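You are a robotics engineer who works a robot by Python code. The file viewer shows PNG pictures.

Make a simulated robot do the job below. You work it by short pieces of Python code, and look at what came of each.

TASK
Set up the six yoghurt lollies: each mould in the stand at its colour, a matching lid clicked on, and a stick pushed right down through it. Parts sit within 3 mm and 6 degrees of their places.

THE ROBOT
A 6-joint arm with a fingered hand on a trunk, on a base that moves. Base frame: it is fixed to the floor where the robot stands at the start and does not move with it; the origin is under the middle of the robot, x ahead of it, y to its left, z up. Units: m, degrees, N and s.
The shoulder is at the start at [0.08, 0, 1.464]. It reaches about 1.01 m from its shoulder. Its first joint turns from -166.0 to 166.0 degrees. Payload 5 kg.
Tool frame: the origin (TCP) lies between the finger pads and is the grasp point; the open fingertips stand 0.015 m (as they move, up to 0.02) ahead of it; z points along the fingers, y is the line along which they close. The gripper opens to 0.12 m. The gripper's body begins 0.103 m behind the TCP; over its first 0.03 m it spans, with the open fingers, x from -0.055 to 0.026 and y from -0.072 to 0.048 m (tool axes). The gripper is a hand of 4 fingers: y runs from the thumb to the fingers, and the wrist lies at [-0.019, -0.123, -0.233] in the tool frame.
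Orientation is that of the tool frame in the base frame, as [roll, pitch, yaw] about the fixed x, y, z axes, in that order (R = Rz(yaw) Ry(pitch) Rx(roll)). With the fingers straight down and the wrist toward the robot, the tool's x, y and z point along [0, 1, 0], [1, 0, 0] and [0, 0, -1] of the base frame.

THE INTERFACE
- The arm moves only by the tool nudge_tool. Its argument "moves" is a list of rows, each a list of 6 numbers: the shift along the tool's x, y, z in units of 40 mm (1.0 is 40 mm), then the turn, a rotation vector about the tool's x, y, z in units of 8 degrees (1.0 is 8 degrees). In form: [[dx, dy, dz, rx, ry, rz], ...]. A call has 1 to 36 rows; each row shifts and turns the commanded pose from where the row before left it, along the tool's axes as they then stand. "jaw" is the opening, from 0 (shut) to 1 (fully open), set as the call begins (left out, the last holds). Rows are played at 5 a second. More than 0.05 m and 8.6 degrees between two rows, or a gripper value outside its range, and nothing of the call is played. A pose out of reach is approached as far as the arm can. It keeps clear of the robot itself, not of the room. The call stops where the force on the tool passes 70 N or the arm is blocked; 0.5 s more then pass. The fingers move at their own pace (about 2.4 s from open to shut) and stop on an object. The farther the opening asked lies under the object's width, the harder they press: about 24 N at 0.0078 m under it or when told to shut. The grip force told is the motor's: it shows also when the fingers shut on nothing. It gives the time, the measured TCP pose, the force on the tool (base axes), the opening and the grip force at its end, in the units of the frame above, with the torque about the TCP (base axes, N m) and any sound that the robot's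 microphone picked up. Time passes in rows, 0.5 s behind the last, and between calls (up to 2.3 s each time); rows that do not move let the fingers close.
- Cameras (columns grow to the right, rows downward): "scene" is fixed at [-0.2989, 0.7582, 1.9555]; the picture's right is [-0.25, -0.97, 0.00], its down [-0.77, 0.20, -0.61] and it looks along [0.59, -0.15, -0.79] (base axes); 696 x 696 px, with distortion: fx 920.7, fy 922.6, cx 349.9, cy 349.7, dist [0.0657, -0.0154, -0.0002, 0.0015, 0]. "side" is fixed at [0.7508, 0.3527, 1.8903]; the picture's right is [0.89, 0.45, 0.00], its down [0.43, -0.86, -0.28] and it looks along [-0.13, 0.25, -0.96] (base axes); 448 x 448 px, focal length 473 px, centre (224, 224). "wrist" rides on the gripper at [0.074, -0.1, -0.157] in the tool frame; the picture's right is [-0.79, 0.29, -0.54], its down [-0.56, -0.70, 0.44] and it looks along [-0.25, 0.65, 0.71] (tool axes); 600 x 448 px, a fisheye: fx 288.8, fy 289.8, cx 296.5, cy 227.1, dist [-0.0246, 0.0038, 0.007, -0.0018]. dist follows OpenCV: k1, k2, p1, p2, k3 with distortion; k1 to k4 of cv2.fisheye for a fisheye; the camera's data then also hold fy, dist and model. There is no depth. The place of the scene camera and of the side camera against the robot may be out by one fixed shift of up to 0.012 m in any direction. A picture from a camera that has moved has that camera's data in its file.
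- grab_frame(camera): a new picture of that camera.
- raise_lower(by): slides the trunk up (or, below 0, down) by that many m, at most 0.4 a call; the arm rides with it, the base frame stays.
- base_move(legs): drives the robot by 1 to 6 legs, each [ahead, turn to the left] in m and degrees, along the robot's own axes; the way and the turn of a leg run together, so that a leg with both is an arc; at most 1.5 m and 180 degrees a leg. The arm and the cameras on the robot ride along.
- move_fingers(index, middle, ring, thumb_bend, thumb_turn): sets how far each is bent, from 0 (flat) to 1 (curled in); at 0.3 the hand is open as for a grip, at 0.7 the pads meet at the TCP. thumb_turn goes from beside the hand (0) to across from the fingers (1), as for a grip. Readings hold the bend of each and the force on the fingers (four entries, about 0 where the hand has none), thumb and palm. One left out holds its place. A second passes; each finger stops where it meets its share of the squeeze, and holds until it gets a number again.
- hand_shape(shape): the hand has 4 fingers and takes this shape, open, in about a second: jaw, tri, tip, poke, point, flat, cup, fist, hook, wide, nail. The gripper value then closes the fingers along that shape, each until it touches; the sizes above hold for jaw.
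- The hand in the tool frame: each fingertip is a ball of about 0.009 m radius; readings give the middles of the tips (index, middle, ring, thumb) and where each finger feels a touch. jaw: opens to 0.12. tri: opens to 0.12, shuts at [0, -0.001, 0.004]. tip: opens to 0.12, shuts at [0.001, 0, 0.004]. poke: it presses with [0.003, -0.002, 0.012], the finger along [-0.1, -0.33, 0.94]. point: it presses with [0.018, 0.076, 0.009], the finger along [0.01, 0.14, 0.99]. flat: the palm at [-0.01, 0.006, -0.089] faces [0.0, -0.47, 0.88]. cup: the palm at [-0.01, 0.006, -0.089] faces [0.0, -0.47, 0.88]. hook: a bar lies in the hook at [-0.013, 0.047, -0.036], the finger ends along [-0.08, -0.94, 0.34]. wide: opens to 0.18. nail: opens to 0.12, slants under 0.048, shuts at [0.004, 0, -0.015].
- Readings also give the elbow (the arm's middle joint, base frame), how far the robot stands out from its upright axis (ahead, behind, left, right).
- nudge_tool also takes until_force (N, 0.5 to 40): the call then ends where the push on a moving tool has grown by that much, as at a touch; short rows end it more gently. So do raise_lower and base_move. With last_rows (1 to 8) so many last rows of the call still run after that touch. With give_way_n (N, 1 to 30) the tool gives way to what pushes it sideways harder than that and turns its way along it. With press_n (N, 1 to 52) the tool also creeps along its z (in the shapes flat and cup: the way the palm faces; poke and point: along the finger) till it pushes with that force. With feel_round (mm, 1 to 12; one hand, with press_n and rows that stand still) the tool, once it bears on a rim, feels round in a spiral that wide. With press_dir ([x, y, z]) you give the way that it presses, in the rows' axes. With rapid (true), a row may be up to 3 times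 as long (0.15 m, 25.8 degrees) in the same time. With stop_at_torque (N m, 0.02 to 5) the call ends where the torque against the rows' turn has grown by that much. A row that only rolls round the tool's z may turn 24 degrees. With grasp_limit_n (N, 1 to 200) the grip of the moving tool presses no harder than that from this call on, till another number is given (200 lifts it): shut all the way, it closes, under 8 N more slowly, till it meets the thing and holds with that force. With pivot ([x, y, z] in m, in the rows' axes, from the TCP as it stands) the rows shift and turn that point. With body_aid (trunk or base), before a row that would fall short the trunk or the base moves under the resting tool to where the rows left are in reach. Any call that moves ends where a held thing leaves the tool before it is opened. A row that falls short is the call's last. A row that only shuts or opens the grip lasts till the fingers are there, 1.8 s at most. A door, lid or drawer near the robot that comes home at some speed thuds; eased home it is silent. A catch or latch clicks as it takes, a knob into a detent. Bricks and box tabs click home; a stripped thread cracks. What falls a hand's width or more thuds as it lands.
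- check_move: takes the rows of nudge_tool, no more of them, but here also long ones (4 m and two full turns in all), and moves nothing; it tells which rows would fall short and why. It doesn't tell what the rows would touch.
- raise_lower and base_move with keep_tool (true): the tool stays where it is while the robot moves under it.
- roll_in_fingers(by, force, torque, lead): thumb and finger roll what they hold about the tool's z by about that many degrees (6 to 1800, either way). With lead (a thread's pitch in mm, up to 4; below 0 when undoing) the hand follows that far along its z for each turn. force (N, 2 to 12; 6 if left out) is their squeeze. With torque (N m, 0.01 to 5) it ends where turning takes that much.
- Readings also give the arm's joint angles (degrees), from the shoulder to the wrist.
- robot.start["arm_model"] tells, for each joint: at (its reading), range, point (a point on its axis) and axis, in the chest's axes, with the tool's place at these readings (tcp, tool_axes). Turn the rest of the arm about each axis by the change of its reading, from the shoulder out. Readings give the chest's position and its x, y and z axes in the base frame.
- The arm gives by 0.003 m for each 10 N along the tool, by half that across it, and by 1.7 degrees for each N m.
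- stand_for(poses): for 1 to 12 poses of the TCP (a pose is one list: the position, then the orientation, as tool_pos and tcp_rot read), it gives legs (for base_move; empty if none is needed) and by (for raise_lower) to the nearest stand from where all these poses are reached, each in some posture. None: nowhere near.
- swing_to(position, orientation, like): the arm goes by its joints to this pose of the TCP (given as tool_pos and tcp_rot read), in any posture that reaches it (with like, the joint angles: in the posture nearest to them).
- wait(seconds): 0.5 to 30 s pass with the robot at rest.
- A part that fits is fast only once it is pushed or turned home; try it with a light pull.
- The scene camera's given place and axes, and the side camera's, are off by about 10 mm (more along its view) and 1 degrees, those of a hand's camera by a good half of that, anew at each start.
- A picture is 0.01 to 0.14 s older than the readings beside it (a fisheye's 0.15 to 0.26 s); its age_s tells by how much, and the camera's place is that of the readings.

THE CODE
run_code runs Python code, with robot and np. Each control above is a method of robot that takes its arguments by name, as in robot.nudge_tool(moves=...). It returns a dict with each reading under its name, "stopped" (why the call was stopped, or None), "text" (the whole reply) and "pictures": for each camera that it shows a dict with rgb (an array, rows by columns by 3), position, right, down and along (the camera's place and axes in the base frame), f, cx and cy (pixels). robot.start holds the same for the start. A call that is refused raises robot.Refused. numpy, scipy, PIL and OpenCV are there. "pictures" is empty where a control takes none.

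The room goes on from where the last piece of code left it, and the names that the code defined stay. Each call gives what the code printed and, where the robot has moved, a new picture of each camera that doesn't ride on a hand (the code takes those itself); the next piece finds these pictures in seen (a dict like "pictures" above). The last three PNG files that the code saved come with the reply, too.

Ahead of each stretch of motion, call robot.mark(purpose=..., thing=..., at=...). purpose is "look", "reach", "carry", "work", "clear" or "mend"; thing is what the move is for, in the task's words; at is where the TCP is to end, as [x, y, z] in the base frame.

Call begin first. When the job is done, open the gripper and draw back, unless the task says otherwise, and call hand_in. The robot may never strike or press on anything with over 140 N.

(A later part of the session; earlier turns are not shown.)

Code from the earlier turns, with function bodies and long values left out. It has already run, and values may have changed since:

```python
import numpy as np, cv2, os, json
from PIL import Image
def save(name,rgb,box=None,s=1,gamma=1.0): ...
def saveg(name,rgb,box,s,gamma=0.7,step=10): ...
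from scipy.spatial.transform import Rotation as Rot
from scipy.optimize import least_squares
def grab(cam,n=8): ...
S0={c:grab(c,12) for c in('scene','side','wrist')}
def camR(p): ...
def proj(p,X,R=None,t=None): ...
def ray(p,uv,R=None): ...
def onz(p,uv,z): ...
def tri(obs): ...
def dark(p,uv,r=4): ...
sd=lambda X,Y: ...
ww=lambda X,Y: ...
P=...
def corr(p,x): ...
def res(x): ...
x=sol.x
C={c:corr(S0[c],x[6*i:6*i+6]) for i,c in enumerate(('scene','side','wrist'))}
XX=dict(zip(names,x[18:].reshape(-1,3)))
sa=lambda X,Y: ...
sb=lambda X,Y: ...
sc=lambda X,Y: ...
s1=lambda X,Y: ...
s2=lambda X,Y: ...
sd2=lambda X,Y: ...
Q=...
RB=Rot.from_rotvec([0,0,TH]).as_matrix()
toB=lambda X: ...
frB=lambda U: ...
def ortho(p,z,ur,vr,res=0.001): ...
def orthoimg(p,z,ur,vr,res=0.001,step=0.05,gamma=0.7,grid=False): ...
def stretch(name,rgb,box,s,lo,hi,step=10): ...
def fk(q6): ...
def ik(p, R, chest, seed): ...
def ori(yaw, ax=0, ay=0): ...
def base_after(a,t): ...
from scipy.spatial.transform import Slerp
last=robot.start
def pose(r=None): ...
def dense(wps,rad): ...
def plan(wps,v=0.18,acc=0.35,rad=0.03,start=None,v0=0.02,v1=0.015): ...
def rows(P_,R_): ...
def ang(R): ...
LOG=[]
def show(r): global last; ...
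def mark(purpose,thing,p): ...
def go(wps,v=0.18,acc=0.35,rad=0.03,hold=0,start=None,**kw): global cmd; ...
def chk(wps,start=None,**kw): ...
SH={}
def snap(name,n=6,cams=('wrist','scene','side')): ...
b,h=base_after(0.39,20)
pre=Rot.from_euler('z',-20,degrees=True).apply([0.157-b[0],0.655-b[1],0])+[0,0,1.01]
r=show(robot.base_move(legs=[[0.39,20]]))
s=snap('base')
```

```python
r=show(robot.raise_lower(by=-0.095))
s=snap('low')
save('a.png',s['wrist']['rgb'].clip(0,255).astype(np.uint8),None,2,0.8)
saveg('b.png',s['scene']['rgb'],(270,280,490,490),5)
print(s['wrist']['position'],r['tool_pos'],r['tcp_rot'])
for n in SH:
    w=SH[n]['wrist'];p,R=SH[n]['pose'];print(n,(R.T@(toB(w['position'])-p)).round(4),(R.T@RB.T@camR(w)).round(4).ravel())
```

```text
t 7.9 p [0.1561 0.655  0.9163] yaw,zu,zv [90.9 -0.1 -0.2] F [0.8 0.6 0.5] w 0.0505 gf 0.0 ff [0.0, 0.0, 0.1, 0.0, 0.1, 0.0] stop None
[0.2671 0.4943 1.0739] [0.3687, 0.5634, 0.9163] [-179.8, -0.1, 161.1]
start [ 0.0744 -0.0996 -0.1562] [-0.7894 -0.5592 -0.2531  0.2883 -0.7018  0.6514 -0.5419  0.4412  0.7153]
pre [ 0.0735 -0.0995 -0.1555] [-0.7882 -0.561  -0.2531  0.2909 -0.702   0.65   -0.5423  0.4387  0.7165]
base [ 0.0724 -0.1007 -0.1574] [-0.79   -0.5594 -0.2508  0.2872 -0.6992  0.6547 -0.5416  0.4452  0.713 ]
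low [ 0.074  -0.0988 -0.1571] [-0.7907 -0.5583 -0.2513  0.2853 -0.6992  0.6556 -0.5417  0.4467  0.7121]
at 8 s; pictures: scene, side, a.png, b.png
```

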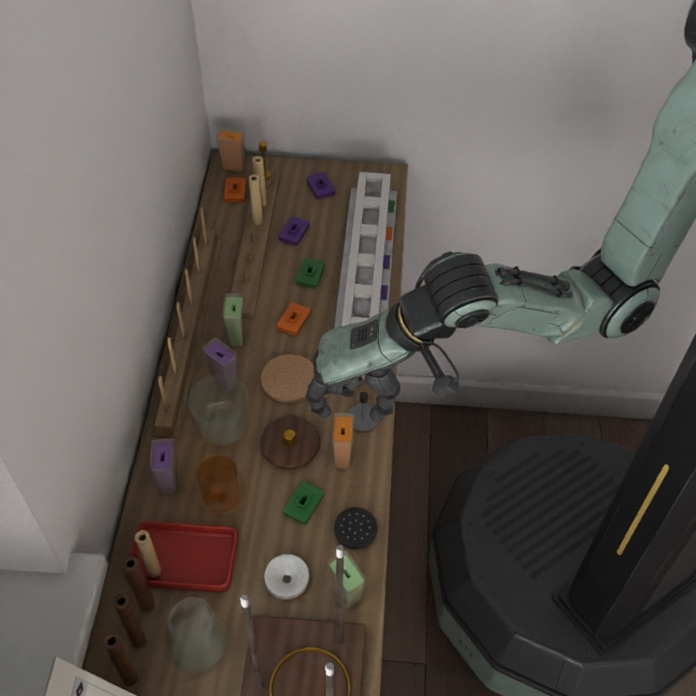

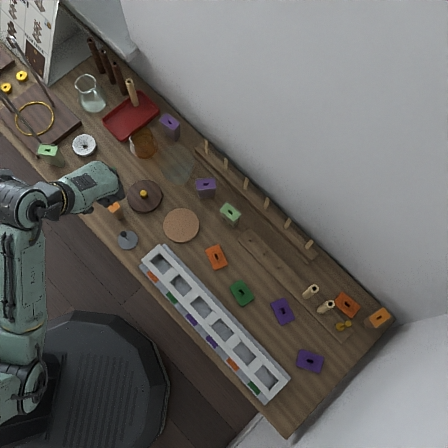

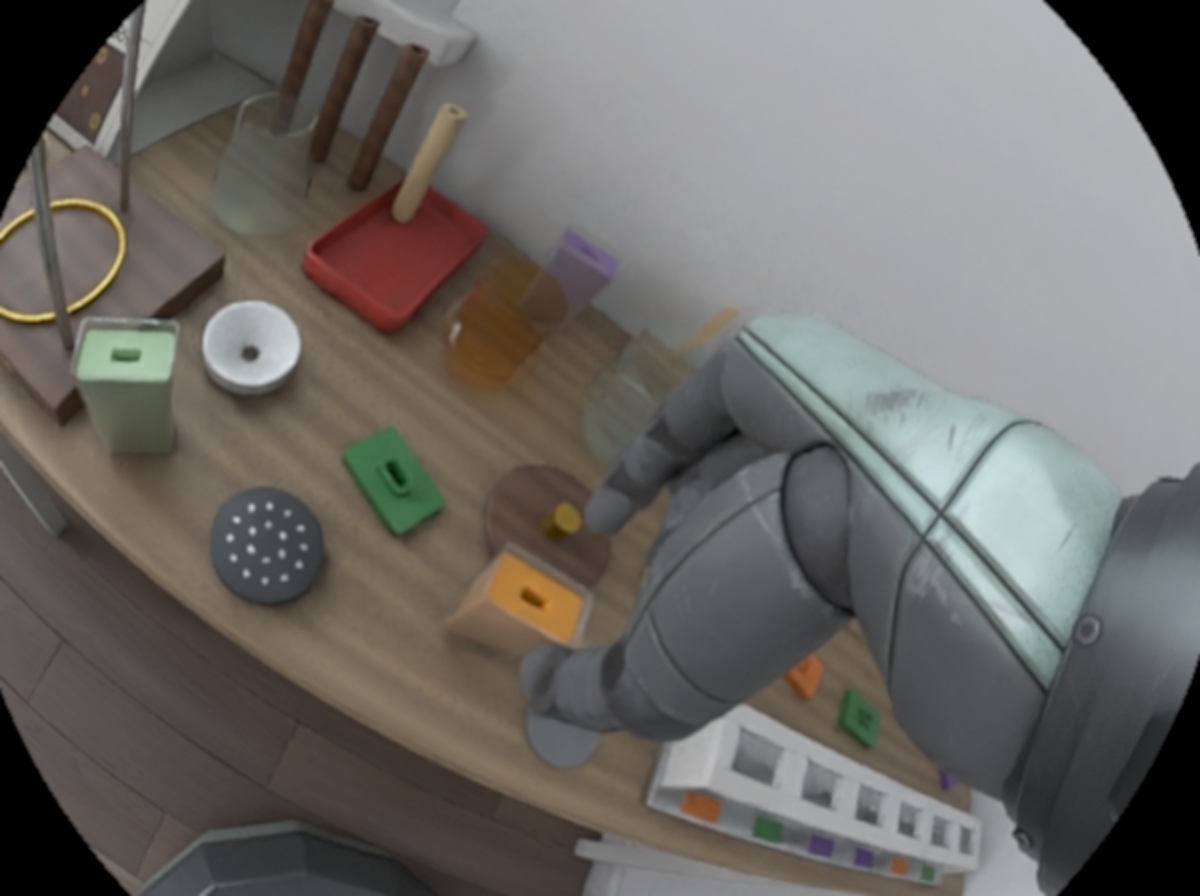

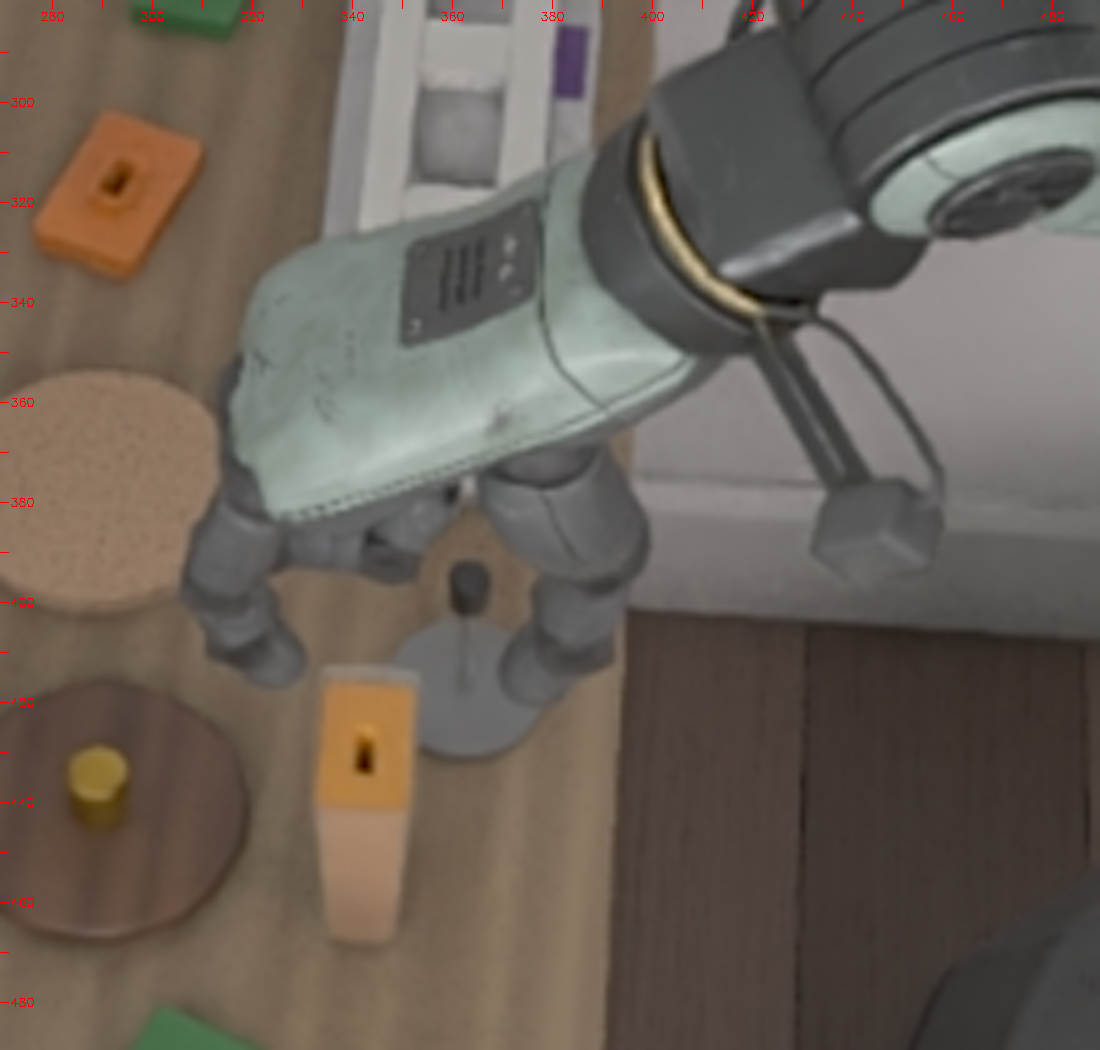

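```python
# nominal hand-eye = mean of the reported ones
def he_of(s):
    w=s['wrist'];p,R=s['pose'];return R.T@(toB(w['position'])-p),R.T@RB.T@camR(w)
HEp=np.mean([he_of(SH[n])[0] for n in SH],0);HER=Rot.from_matrix([he_of(SH[n])[1] for n in SH]).mean().as_matrix()
print(HEp,HER)
saveg('a.png',SH['low']['wrist']['rgb'],(200,200,400,400),6,0.8)
def wcam(s,x=None):
    # wrist camera with hand-eye correction x (tool frame)
    w=s['wrist'];q=dict(w);R=camR(w);Rt=R@HER.T;pt=w['position']-Rt@HEp
    x=HX if x is None else x
    q['position']=pt+Rt@(HEp+x[:3]);M=Rt@Rot.from_rotvec(x[3:6]).as_matrix()@HER;q['right'],q['down'],q['along']=M.T;return q
R0=RB@SH['start']['pose'][1]
HX=np.r_[R0.T@x[12:15],R0.T@x[15:18]]
V={'scene':dict(C['scene'],rgb=SH['pre']['scene']['rgb']),'side':dict(C['side'],rgb=SH['pre']['side']['rgb'])}
for n in SH: V[n]=wcam(SH[n])
def patch(p,c,h=0.04,res=0.0004): return ortho(p,c[2],(c[0]-h,c[0]+h),(c[1]-h,c[1]+h),res)[:int(round(2*h/res)),:int(round(2*h/res))]
def g8(a,g=0.7): return (255*(np.clip(a,0,255)/255)**g).astype(np.uint8)
cs=[(0.042,0.633,0.79),tuple(toB(XX['knob'])),(0.339,0.617,0.787),tuple(toB(XX['lG1'])),tuple(toB(XX['mO1'])),tuple(toB(XX['mG1'])),(-0.04,0.72,0.79)]
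Image.fromarray(np.vstack([np.hstack([g8(patch(V[n],c)) for c in cs]) for n in V])).save('b.png')
```

```text
[ 0.07357325 -0.09965386 -0.15656688] [[-0.78959028 -0.55947698 -0.25205696]
 [ 0.28794974 -0.70054483  0.6529333 ]
 [-0.54187834  0.44297005  0.71424463]]
at 8 s; pictures: a.png, b.png
```

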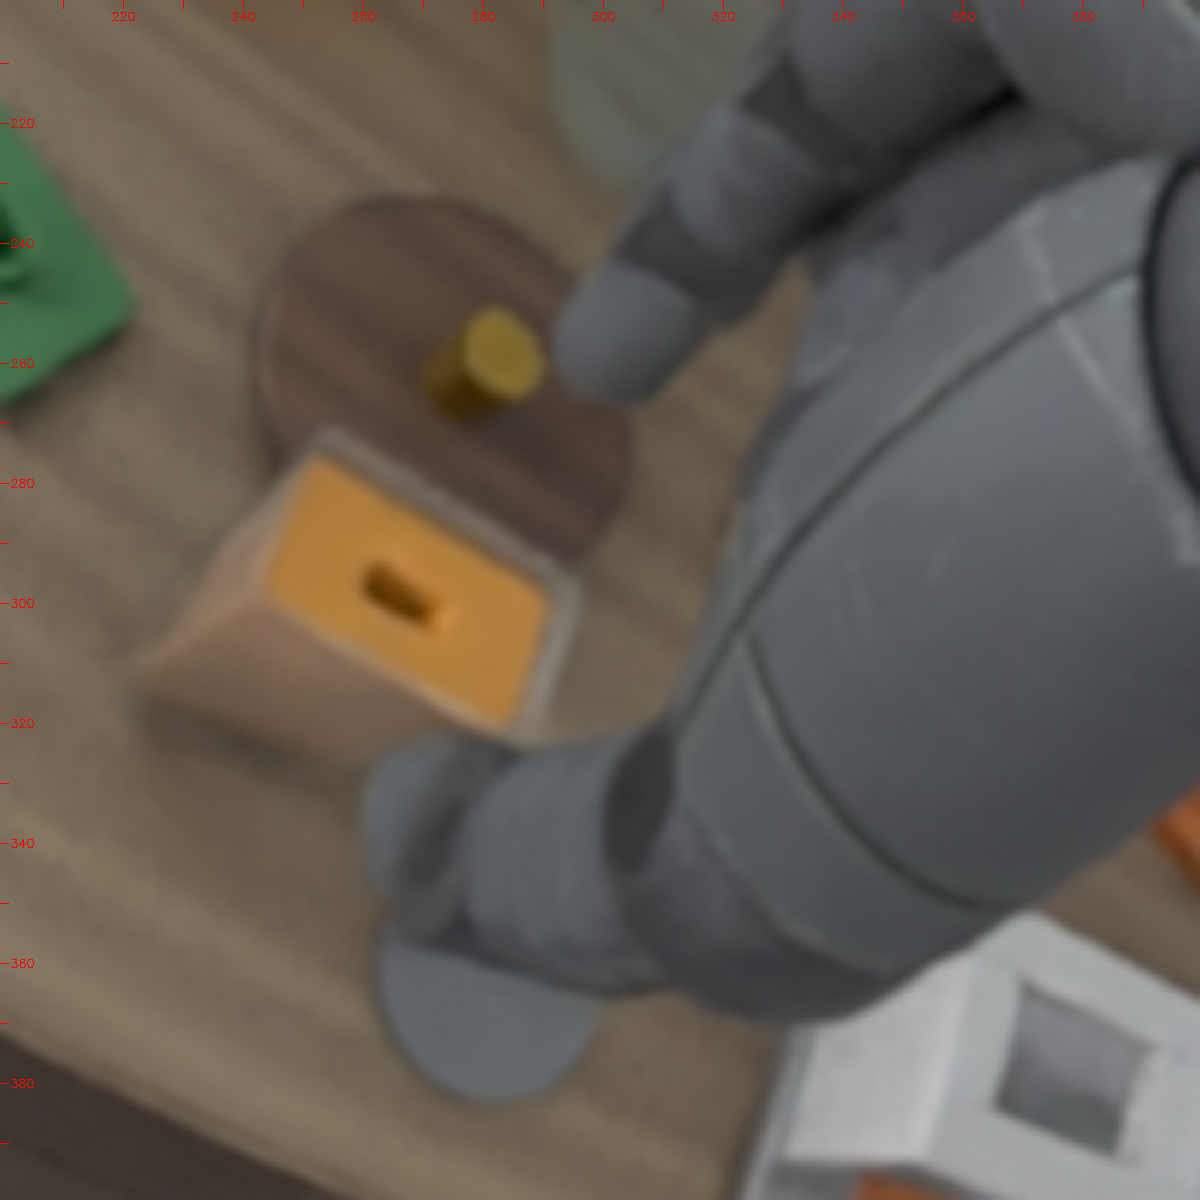

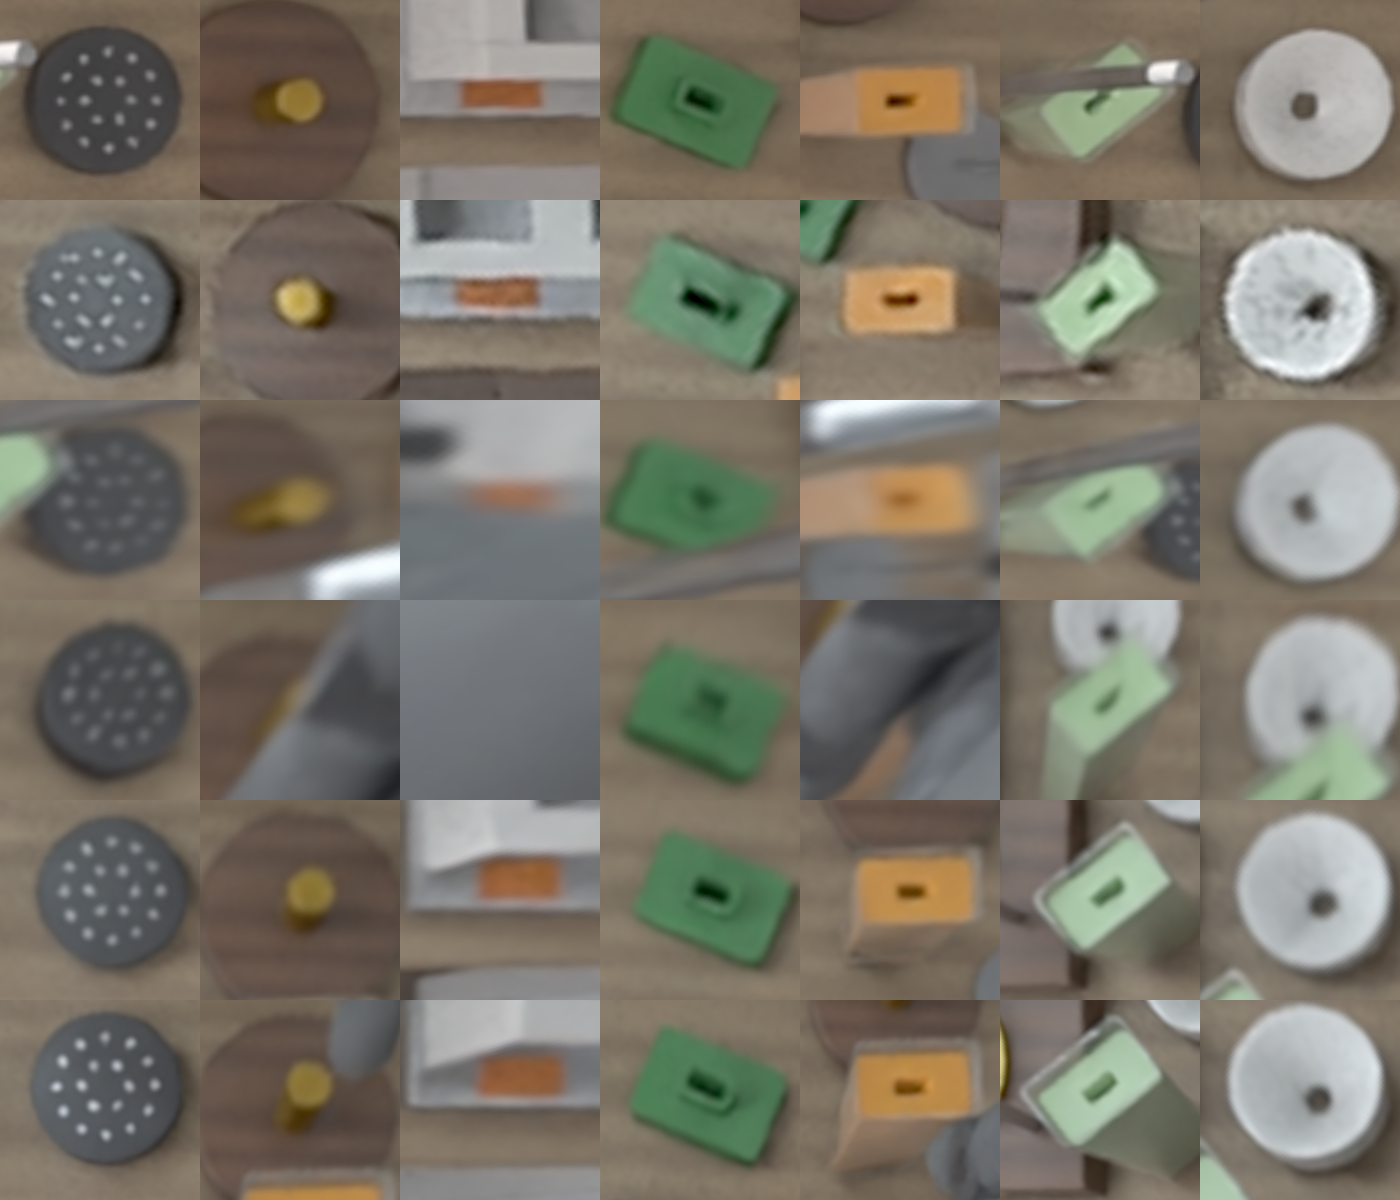

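```python
from scipy.ndimage import map_coordinates, gaussian_filter1d
def Rz(d): return Rot.from_euler('z',d,degrees=True).as_matrix()
def frustum(c,R,L1,W1,L0,W0,H):
    # top centre c, top size L1xW1, bottom size L0xW0 at depth H
    sg=[(-1,-1),(1,-1),(1,1),(-1,1)]
    top=np.array([[a*L1/2,b*W1/2,0] for a,b in sg]);bot=np.array([[a*L0/2,b*W0/2,-H] for a,b in sg])
    return np.vstack([top,bot])@R.T+c
FACES=[(0,1,2,3),(7,6,5,4),(0,4,5,1),(1,5,6,2),(2,6,7,3),(3,7,4,0)]
def sil(Vx,eye):
    fr={}
    for f in FACES:
        n=np.cross(Vx[f[1]]-Vx[f[0]],Vx[f[2]]-Vx[f[1]]);v=n@(eye-Vx[f[0]])>0
        for i in range(4): fr.setdefault(tuple(sorted((f[i],f[(i+1)%4]))),[]).append(v)
    return [e for e,v in fr.items() if v[0]!=v[1]]
def pB(p,U): return proj(p,frB(U))
def search(p,U,T,rng,mask=None,thr=4,sig=None,score=None):
    # U points, T tangents (bench); returns image points on the edge, normals, ok
    a=pB(p,U);b=pB(p,U+1e-4*T);t=b-a;t/=np.linalg.norm(t,axis=1,keepdims=True);n=np.c_[-t[:,1],t[:,0]]
    ss=np.arange(-rng-1.5,rng+1.51,0.25);img=p['rgb'];H,W_=img.shape[:2]
    prof=0
    for dt in(-.7,0,.7):
        xy=a[:,None]+ss[None,:,None]*n[:,None]+dt*t[:,None]
        prof=prof+np.stack([map_coordinates(img[...,c],[xy[...,1],xy[...,0]],order=1,mode='nearest') for c in range(3)],-1)/3
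    if score is not None: prof=score(prof)
    g=np.linalg.norm(gaussian_filter1d(prof,2.5,axis=1,order=1),axis=2)*4
    gw=g*np.exp(-ss**2/(2*(sig or rng)**2));gw[:,:6]=0;gw[:,-6:]=0
    loc=np.zeros_like(g,bool);loc[:,1:-1]=(g[:,1:-1]>=g[:,:-2])&(g[:,1:-1]>g[:,2:])
    i=(gw*loc).argmax(1).clip(1,len(ss)-2);k=np.arange(len(i))
    den=g[k,i-1]-2*g[k,i]+g[k,i+1];d=ss[i]+0.25*np.where(den<0,0.5*(g[k,i-1]-g[k,i+1])/np.minimum(den,-1e-9),0)
    ok=((gw*loc)[k,i]>0)&(g[k,i]>thr)&(a[:,0]>4)&(a[:,0]<W_-5)&(a[:,1]>4)&(a[:,1]<H-5)
    if mask is not None: ok&=~mask[a[:,1].round().astype(int).clip(0,H-1),a[:,0].round().astype(int).clip(0,W_-1)]
    if p.get('model')=='fisheye': ok&=np.hypot(a[:,0]-p['cx'],a[:,1]-p['cy'])<295
    return a+d[:,None]*n,n,ok
def polymask(pts,s=2,shape=(448,600),dil=4):
    m=np.zeros(shape,np.uint8);cv2.fillPoly(m,[(np.array(pts)/s).astype(np.int32)],1);return cv2.dilate(m,np.ones((2*dil+1,)*2,np.uint8))>0
HM=polymask([(585,510),(620,450),(735,335),(770,310),(830,315),(980,405),(1120,490),(1200,460),(1200,896),(1035,896),(1005,800),(900,730),(860,625),(700,740),(650,745),(540,715),(518,680),(530,645),(620,635),(650,545),(665,490),(610,535)])
HM0=polymask([(595,440),(620,400),(735,335),(770,310),(830,315),(980,405),(1120,490),(1200,460),(1200,896),(480,896),(485,760),(615,630),(660,530),(640,490)])|polymask([(615,280),(630,300),(385,575),(370,560),(570,320)])
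MASK={'scene':None,'side':None,'start':HM0,'pre':HM,'base':HM,'low':HM}
# model parameters: name -> [value, prior sigma]
M={}
def add(k,v,s): M[k]=[np.array(v,float),np.array(s,float)*np.ones(np.shape(v))]
add('stand',[0.509,0.6525,-0.1],[.02,.02,3]);add('st_dim',[0.8305,0.068,0.046,0.0285,0.418,0.057],[.02,.002,.003,.003,.005,.003])
add('tag',[0.787,0.032,-0.039],[.02,.003,.003]);add('zt',[0.778],[.02])
add('lid',[0.054,0.036,0.010],[.003,.003,.003])
for k,y in dict(lG1=-22,lO1=-18,lG2=-8,lP1=-17,lP2=28,lO2=4).items(): add(k,[*toB(XX[k])[:2],y],[.02,.02,10])
add('disc',[0.0435,0.6335,0.79,0.029],.02);add('fun',[-0.036,0.718,0.797,0.030],.02);add('cork',[0.2894,0.755,0.785,0.044],.02);add('wood',[0.172,0.739,0.788,0.043],.02);add('knob',[0.1727,0.7392,0.8087,0.009],.02)
add('scene',x[0:6],[.01]*3+[.017]*3);add('side',x[6:12],[.01]*3+[.017]*3);add('he',HX,[.005]*3+[.01]*3);add('odo',[0,0,0],[.003,.003,.004])
PRI={'scene':np.zeros(6),'side':np.zeros(6),'he':np.zeros(6)}
for n in SH: add('n_'+n,np.zeros(6),[.0004]*3+[.002]*3)
def vals(): return {k:v[0].copy() for k,v in M.items()}
def toolpose(n,m):
    w=SH[n]['wrist'];Rt=camR(w)@HER.T;pt=w['position']-Rt@HEp
    p2,R2=SH[n]['pose'];pt=(pt+frB(p2))/2;Rt=Rot.from_matrix([Rt,RB@R2]).mean().as_matrix()
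    if 'n_'+n in m: e=m['n_'+n];pt=pt+e[:3];Rt=Rot.from_rotvec(e[3:]).as_matrix()@Rt
    if n in('start','pre'): o=m['odo'];Ro=Rot.from_rotvec([0,0,o[2]]).as_matrix();pt=Ro@pt+[o[0],o[1],0];Rt=Ro@Rt
    return pt,Rt
def view(n,m,rgb=None):
    if n in('scene','side'):
        q=corr(S0[n],m[n]);q['rgb']=SH['pre'][n]['rgb'] if rgb is None else rgb;return q
    pt,Rt=toolpose(n,m);q=dict(SH[n]['wrist']);h=m['he']
    q['position']=pt+Rt@(HEp+h[:3]);q['right'],q['down'],q['along']=(Rt@Rot.from_rotvec(h[3:]).as_matrix()@HER).T;return q
def objverts(m):
    O={};u,v,y=m['stand'];R=Rz(y);zt,pit,hl,hw,ol,ow=m['st_dim']
    for i in range(6):
        O['hole%d'%i]=frustum(np.array([u,v,zt])+R@[(i-2.5)*pit,0,0],R,hl,hw,hl,hw,.006)
        O['tag%d'%i]=frustum(np.array([u,v,m['tag'][0]])+R@[(i-2.5)*pit,m['tag'][2]+.005,0],R,m['tag'][1],.01,m['tag'][1],.01,.001)
    O['top']=frustum(np.array([u,v,zt]),R,ol,ow,ol,ow,.006)
    L,W_,H=m['lid']
    for k in('lG1','lO1','lG2','lP1','lP2','lO2'): O[k]=frustum(np.array([*m[k][:2],m['zt'][0]+H]),Rz(m[k][2]),L,W_,L,W_,H)
    for k in('disc','fun','cork','wood','knob'):
        a=np.radians(np.arange(0,360,10));c=m[k];O[k]=np.c_[c[0]+c[3]*np.cos(a),c[1]+c[3]*np.sin(a),np.full(36,c[2])]
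    return O
def samples(k,Vx,p):
    eye=toB(p['position']);out=[]
    if len(Vx)==36:
        c=Vx.mean(0)
        for i in range(0,36,3 if k=='knob' else 1):
            if (Vx[i]-c)[:2]@(eye-Vx[i])[:2]<0 or k in('fun',): out.append((i,(i+1)%36,0.))
        return out
    if k.startswith('hole'): E=[e for e in[(0,1),(1,2),(2,3),(0,3)] if e not in sil(Vx,eye)]
    elif k.startswith('tag'): E=[(0,1),(1,2),(0,3)]
    elif k=='top': E=[e for e in sil(Vx,eye) if max(e)<4]
    else: E=[e for e in sil(Vx,eye) if e[1]-e[0]!=4]
    for a,b in E:
        n=int(np.clip(np.linalg.norm(np.diff(pB(p,Vx[[a,b]]),axis=0))/3.5,1,25))
        for t in (np.linspace(.22,.78,n) if n>1 else [.5]): out.append((a,b,t))
    return out
SKIP={'start':lambda k:k not in('disc','fun','lG1','wood','knob'),'pre':lambda k:k not in('disc','fun','lG1'),'scene':lambda k:False,'side':lambda k:False}
def collect(m,rng,views):
    O=objverts(m);OB={}
    for n in views:
        p=view(n,m);L=[]
        for k,Vx in O.items():
            if n in SKIP and SKIP[n](k): continue
            S_=samples(k,Vx,p)
            if not S_: continue
            a,b,t=map(np.array,zip(*S_));U=Vx[a]+t[:,None]*(Vx[b]-Vx[a]);T=Vx[b]-Vx[a];T/=np.linalg.norm(T,axis=1,keepdims=True)
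            e,nn,ok=search(p,U,T,rng[n] if isinstance(rng,dict) else rng,MASK.get(n,HM))
            if ok.any(): L.append((k,a[ok],b[ok],t[ok],e[ok],nn[ok]))
        OB[n]=L
    return OB
TIPS=[('low','wrist',0,(303.2,254.8),0.8),('low','wrist',3,(274,336),1.5),
 ('base','scene',0,(250+298/4-.5,230+560/4-.5),1),('base','scene',3,(250+517/4-.5,230+572/4-.5),1),
 ('low','scene',0,(270+274/5-.5,280+657/5-.5),1),('low','scene',3,(270+531/5-.5,280+671/5-.5),1),
 ('pre','scene',0,(380+278/4-.5,380+437/4-.5),1),('pre','scene',3,(380+504/4-.5,380+528/4-.5),1)]
PTS={'tube3':{'scene':P['tube3']['scene'],'side':P['tube3']['side'],'start':(147.3,86),'pre':(253,89.5),'base':(201.3,103.7),'low':(227,55.5)}}
add('tube3',toB(XX['tube3']),.03)
def resid(m,OB,verbose=False):
    O=objverts(m);r=[];VV={n:view(n,m) for n in set(OB)|{'scene','side'}}
    for n,L in OB.items():
        if not L: continue
        U=np.vstack([O[k][a]+t[:,None]*(O[k][b]-O[k][a]) for k,a,b,t,e,nn in L])
        d=((pB(VV[n],U)-np.vstack([l[4] for l in L]))*np.vstack([l[5] for l in L])).sum(1);r.append(d/0.6)
        if verbose: print(n,len(d),'med abs',np.median(np.abs(d)).round(2))
    for n,c,i,uv,sg in TIPS:
        pt,Rt=toolpose(n,m);X=pt+Rt@SH[n]['r']['fingertips'][i];d=proj(VV[c] if c!='wrist' else view(n,m),X)[0]-uv;r.append(d/sg)
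        if verbose: print('tip',n,c,i,d.round(1))
    for k,ob in PTS.items():
        for n,uv in ob.items():
            if n in VV:
                d=pB(VV[n],m[k])[0]-uv;r.append(d/0.7)
                if verbose: print(k,n,d.round(1))
    return np.concatenate(r)
INIT=vals()
def solve(OB,keys=None,extra=None):
    keys=list(M) if keys is None else keys;m0=vals();sz=[len(M[k][0]) for k in keys];sg=np.concatenate([M[k][1] for k in keys])
    pr=np.concatenate([PRI.get(k,INIT.get(k,np.zeros(len(M[k][0])))) for k in keys])
    def un(z):
        m=dict(m0);xx=pr+z*sg;i=0
        for k,s_ in zip(keys,sz): m[k]=xx[i:i+s_];i+=s_
        return m
    def f(z):
        m=un(z);r=resid(m,OB);r=np.sign(r)*np.sqrt(2*np.log1p(r*r/2))
        return np.r_[r,z,extra(m) if extra else []]
    s=least_squares(f,(np.concatenate([m0[k] for k in keys])-pr)/sg,max_nfev=8,diff_step=None)
    m=un(s.x)
    for k in keys: M[k][0]=m[k]
    sd_=np.sqrt(np.diag(np.linalg.inv(s.jac.T@s.jac)))*sg;i=0;SD={}
    for k,s_ in zip(keys,sz): SD[k]=sd_[i:i+s_];i+=s_
    return SD
# coarse start from hand-picked centres in the rectified patches
pk={'disc':{'scene':(108,100),'side':(98,100),'start':(114,98),'pre':(118,94),'base':(112,91),'low':(106,86)},
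    'knob':{'scene':(100,100),'side':(101,101),'start':(104,97),'base':(110,90),'low':(109,84)},
    'lG1':{'scene':(102,100),'side':(99,100),'start':(104,97),'pre':(112,98),'base':(111,92),'low':(107,86)},
    'mG1':{'side':(100,99),'start':(99,101),'pre':(107,101),'base':(107,90),'low':(101,86)},
    'mO1':{'scene':(102,100),'side':(101,100),'base':(114,92),'low':(112,87)}}
cc={'disc':cs[0],'knob':cs[1],'lG1':cs[3],'mO1':cs[4],'mG1':cs[5]}
for k,ob in pk.items():
    c=np.array(cc[k]);PTS['p_'+k]={n:pB(V[n],c+[(a-100)*.0004,-(b-100)*.0004,0])[0] for n,(a,b) in ob.items()};add('p_'+k,c,.03)
INIT=vals()
import time;t0=time.time()
VIEWS=['scene','side','start','pre','base','low']
solve({n:[] for n in VIEWS})
for rng in(3,2,1.5):
    OB=collect(vals(),rng,VIEWS);SD=solve(OB)
resid(vals(),OB,True)
np.set_printoptions(suppress=True,linewidth=160)
for k in M: print(k,M[k][0].round(4),SD[k].round(4))
print(time.time()-t0)
```

```text
scene 215 med abs 0.22
side 306 med abs 0.27
start 58 med abs 0.51
pre 47 med abs 0.7
base 172 med abs 0.5
low 138 med abs 0.59
tip low wrist 0 [0.1 0.2]
tip low wrist 3 [-0.1 -1.2]
tip base scene 0 [-0.5  0.5]
tip base scene 3 [-0.5 -0.4]
tip low scene 0 [0.5 0.8]
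tip low scene 3 [0.5 0.3]
tip pre scene 0 [0.4 0. ]
tip pre scene 3 [ 1.9 -1.4]
tube3 scene [0.3 3. ]
tube3 side [ 1.9 -1. ]
tube3 start [ 0.3 -1.4]
tube3 pre [-0.1 -0.7]
tube3 base [0.  0.9]
tube3 low [-0.2  0.2]
p_disc scene [ 0.1 -0. ]
p_disc side [ 0.5 -2. ]
p_disc start [-0.4 -0.7]
p_disc pre [0.2 0. ]
p_disc base [-0.6  0.4]
p_disc low [-0.1  0.1]
p_knob scene [-0.3  0.4]
p_knob side [ 0.2 -2.9]
p_knob start [ 0.8 -0.5]
p_knob base [0.  0.8]
p_knob low [-0.2 -0. ]
p_lG1 scene [-0.1  0.5]
p_lG1 side [ 0.7 -1.7]
p_lG1 start [ 0.2 -0.7]
p_lG1 pre [0.3 0.2]
p_lG1 base [-0.2  0.4]
p_lG1 low [-0.2 -0. ]
p_mG1 side [ 1.  -2.4]
p_mG1 start [-0.7 -2.5]
p_mG1 pre [ 1.1 -0.4]
p_mG1 base [-0.9  0.8]
p_mG1 low [-0.5  0.2]
p_mO1 scene [-0.  -0.6]
p_mO1 side [ 0.9 -3.5]
p_mO1 base [-0.6  0.5]
p_mO1 low [-0.1 -0.2]
stand [0.5161 0.6531 0.2892] [0.0017 0.0022 0.2677]
st_dim [0.8339 0.0685 0.0464 0.0303 0.4198 0.0573] [0.0015 0.0003 0.0007 0.002  0.0018 0.002 ]
tag [ 0.792   0.0322 -0.036 ] [0.002  0.0008 0.0011]
zt [0.7829] [0.0016]
lid [0.0541 0.0322 0.011 ] [0.0004 0.0003 0.0006]
lG1 [  0.0779   0.703  -13.6727] [0.0008 0.0008 1.0004]
lO1 [  0.4131   0.7665 -18.7394] [0.0014 0.0016 1.5126]
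lG2 [  0.5135   0.7433 -15.6142] [0.0017 0.002  1.8592]
lP1 [  0.6104   0.7841 -17.226 ] [0.0021 0.0024 2.2642]
lP2 [ 0.7345  0.7567 27.8871] [0.0025 0.0029 1.4258]
lO2 [0.7089 0.9    3.7456] [0.0025 0.003  2.043 ]
disc [0.0477 0.6331 0.7874 0.0289] [0.0009 0.0009 0.0017 0.0003]
fun [-0.0329  0.7186  0.7962  0.0298] [0.001  0.001  0.0015 0.0001]
cork [0.2937 0.7591 0.7867 0.0439] [0.0011 0.0012 0.0023 0.0006]
wood [0.1753 0.7435 0.7855 0.0452] [0.0009 0.0009 0.002  0.0004]
knob [0.1743 0.7407 0.8014 0.0083] [0.0009 0.001  0.0021 0.0005]
scene [ 0.0014 -0.0076 -0.0105 -0.0096  0.     -0.0092] [0.0031 0.0047 0.0042 0.0032 0.0022 0.0046]
side [-0.0073 -0.0426  0.0064  0.0507 -0.0304 -0.0027] [0.0043 0.006  0.0043 0.0055 0.0033 0.0046]
he [-0.0013  0.0008 -0.0019 -0.0006 -0.017  -0.0183] [0.001  0.0011 0.0013 0.0027 0.0019 0.0045]
odo [ 0.0002 -0.0006  0.0009] [0.0017 0.0013 0.0023]
n_start [-0.      0.      0.0001 -0.     -0.0009  0.0008] [0.0004 0.0004 0.0004 0.0019 0.0017 0.0017]
n_pre [ 0.     -0.     -0.0001 -0.0011  0.0001 -0.0005] [0.0004 0.0004 0.0004 0.0017 0.0017 0.0018]
n_base [ 0.0001  0.0003 -0.0001  0.0027  0.0033  0.0011] [0.0003 0.0003 0.0003 0.0016 0.0015 0.0014]
n_low [-0.0001 -0.0002  0.0002 -0.0026 -0.0033 -0.0008] [0.0003 0.0003 0.0004 0.0017 0.0015 0.0014]
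tube3 [-0.0412  0.8967  0.8901] [0.0015 0.0016 0.0019]
p_disc [0.048  0.6375 0.7986] [0.001  0.001  0.0018]
p_knob [0.1746 0.7445 0.8168] [0.0011 0.0011 0.0021]
p_lG1 [0.0813 0.7138 0.797 ] [0.0009 0.001  0.0019]
p_mG1 [-0.0467  0.6414  0.8568] [0.0013 0.0012 0.0017]
p_mO1 [0.161  0.6658 0.8617] [0.0011 0.0011 0.0023]
18.166675329208374
at 8 s; pictures: none, as the robot has not moved
```

```python
for k in M: M[k][0]=INIT[k].copy()
for k in('mP1','mP2','mG2','mO2','lO1','lG2','lP1','lP2','lO2','tube1','tube2','brown1','brown2','brown3'):
    PTS['p_'+k]={c:P[k][c] for c in('scene','side')};add('p_'+k,toB(XX[k]),.03)
for k in('st_nf','st_fb','st_ff','ba_nf','ba_ff'):
    PTS['p_'+k]=dict(Q[k]);add('p_'+k,toB(XX[k]),.03)
h2=lambda X,Y:(X/2-.5,Y/2-.5)
PTS['p_lG2'].update(base=h2(783,731),low=h2(865,716));PTS['p_lP1'].update(base=h2(840,727));PTS['p_lP2'].update(base=h2(886,778))
PTS['p_mP1'].update(base=h2(527,329),low=h2(591,252),pre=h2(609,254),start=P['mP1']['wrist'])
PTS['p_ba_nf'].update(base=h2(565,796),low=h2(647,803))
PTS['p_st_ff'].update(base=h2(900,872),low=h2(977,868))
INIT=vals()
pkeys=[k for k in M if k.startswith(('p_','n_','tube')) or k in('scene','side','he','odo')]
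def flat(m):
    z1=np.array([m['p_'+k][2] for k in('mP1','mP2','mG2','mO2','mO1','mG1')]);z2=np.array([m['p_'+k][2] for k in('lO1','lG2','lP1','lP2','lO2','lG1')])
    return np.r_[z1-z1.mean(),z2-z2.mean()]/0.001
SD=solve({n:[] for n in VIEWS},pkeys,flat);SD=solve({n:[] for n in VIEWS},pkeys,flat)
m=vals()
for k in pkeys: print(k,M[k][0].round(4),SD[k].round(4))
d=np.mean([m['p_'+k]-toB(XX[k]) for k in('st_nf','st_ff','st_fb')],0);print(d)
M['stand'][0][:2]+=d[:2];M['st_dim'][0][0]+=d[2];M['tag'][0][0]+=d[2];M['zt'][0][0]+=d[2]
for k in('lG1','lO1','lG2','lP1','lP2','lO2'): M[k][0][:2]=m['p_'+k][:2]
M['disc'][0][:3]=m['p_disc'];M['knob'][0][:3]=m['p_knob'];d=m['p_knob']-toB(XX['knob'])
for k in('fun','cork','wood'): M[k][0][:3]+=d
INIT=vals()
def overlay(p,O,box,s,name=None,gamma=0.7):
    a=cv2.resize(np.ascontiguousarray(p['rgb'][box[1]:box[3],box[0]:box[2]]).astype(np.float32),None,fx=s,fy=s,interpolation=cv2.INTER_CUBIC);a=g8(a,gamma).copy()
    f=lambda U:((pB(p,U)-box[:2]+.5)*s*16).astype(np.int32)
    for k,Vx in O.items():
        if len(Vx)==8:
            E=[(0,1),(1,2),(2,3),(0,3)]+([] if k.startswith(('hole','tag','top')) else sil(Vx,toB(p['position'])))
            for i,j in E: cv2.polylines(a,[f(np.linspace(Vx[i],Vx[j],12))],False,(255,0,0),1,cv2.LINE_AA,4)
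        elif len(Vx)==1: cv2.circle(a,tuple(map(int,f(Vx)[0])),48,(255,0,0),1,cv2.LINE_AA,4)
        else: cv2.polylines(a,[f(Vx)],True,(255,0,0),1,cv2.LINE_AA,4)
    if name: Image.fromarray(a).save(name)
    return a
m=vals();O=objverts(m)
overlay(view('low',m),O,(80,130,500,448),3,'a.png');overlay(view('side',m),O,(50,120,380,420),4,'b.png');overlay(view('scene',m),O,(210,160,420,610),3,'c.png');
```

```text
scene [ 0.0094 -0.0082 -0.0068 -0.0099  0.0077 -0.0075] [0.0039 0.0056 0.0048 0.0042 0.0029 0.0049]
side [ 0.0092  0.0052  0.0033  0.0143 -0.0101 -0.0018] [0.0065 0.007  0.0053 0.0065 0.0057 0.005 ]
he [-0.0004  0.0013 -0.0048  0.0042 -0.0079 -0.0062] [0.0012 0.0012 0.0015 0.0032 0.003  0.0049]
odo [ 0.0006  0.0016 -0.0007] [0.0017 0.0014 0.0025]
n_start [ 0.0001  0.      0.0001  0.0002 -0.0008 -0.0003] [0.0004 0.0004 0.0004 0.0019 0.0018 0.0018]
n_pre [-0.0001  0.      0.      0.0003  0.0004  0.0005] [0.0004 0.0004 0.0004 0.0018 0.0018 0.0018]
n_base [-0.0001  0.      0.0001  0.     -0.0008 -0.0006] [0.0004 0.0004 0.0004 0.0017 0.0017 0.0016]
n_low [ 0.0001 -0.0001 -0.0003 -0.0012  0.0003  0.0005] [0.0004 0.0004 0.0004 0.0018 0.0017 0.0016]
tube3 [-0.0395  0.8965  0.8934] [0.0016 0.0016 0.0019]
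p_disc [0.0456 0.6375 0.8007] [0.0011 0.0011 0.0019]
p_knob [0.1741 0.7442 0.8156] [0.0011 0.0011 0.0021]
p_lG1 [0.0796 0.7135 0.7983] [0.001  0.0011 0.0019]
p_mG1 [-0.0489  0.6428  0.8598] [0.0013 0.0013 0.0016]
p_mO1 [0.1603 0.6657 0.8602] [0.001  0.0009 0.0017]
p_mP1 [0.0946 0.9056 0.8609] [0.0014 0.0015 0.0018]
p_mP2 [0.2738 0.8589 0.8602] [0.0017 0.0016 0.0018]
p_mG2 [0.3631 0.853  0.8604] [0.0019 0.0018 0.0018]
p_mO2 [0.7579 0.9223 0.8602] [0.0034 0.0036 0.0019]
p_lO1 [0.407  0.7685 0.7981] [0.002  0.0019 0.0021]
p_lG2 [0.5087 0.7536 0.7983] [0.0023 0.0022 0.002 ]
p_lP1 [0.6061 0.7922 0.7978] [0.0027 0.0027 0.0021]
p_lP2 [0.724  0.7573 0.798 ] [0.0032 0.0032 0.0021]
p_lO2 [0.6969 0.9111 0.7982] [0.0032 0.0034 0.0021]
p_tube1 [0.6169 0.858  0.8961] [0.003  0.0029 0.0028]
p_tube2 [0.6625 0.8579 0.8949] [0.0031 0.003  0.0028]
p_brown1 [-0.0854  0.8962  0.9193] [0.0019 0.0019 0.0027]
p_brown2 [-0.1315  0.8959  0.9185] [0.002  0.0021 0.0028]
p_brown3 [-0.1775  0.8952  0.9185] [0.0021 0.0022 0.0029]
p_st_nf [0.3017 0.6314 0.8385] [0.0019 0.0014 0.0027]
p_st_fb [0.7148 0.6884 0.8382] [0.0034 0.0031 0.0032]
p_st_ff [0.7128 0.6326 0.8408] [0.0034 0.003  0.0025]
p_ba_nf [0.2972 0.6172 0.7961] [0.0018 0.0013 0.0025]
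p_ba_ff [0.721  0.6189 0.7933] [0.0035 0.0031 0.0034]
[-0.00124949  0.00762603  0.00795501]
at 8 s; pictures: a.png, b.png, c.png
```

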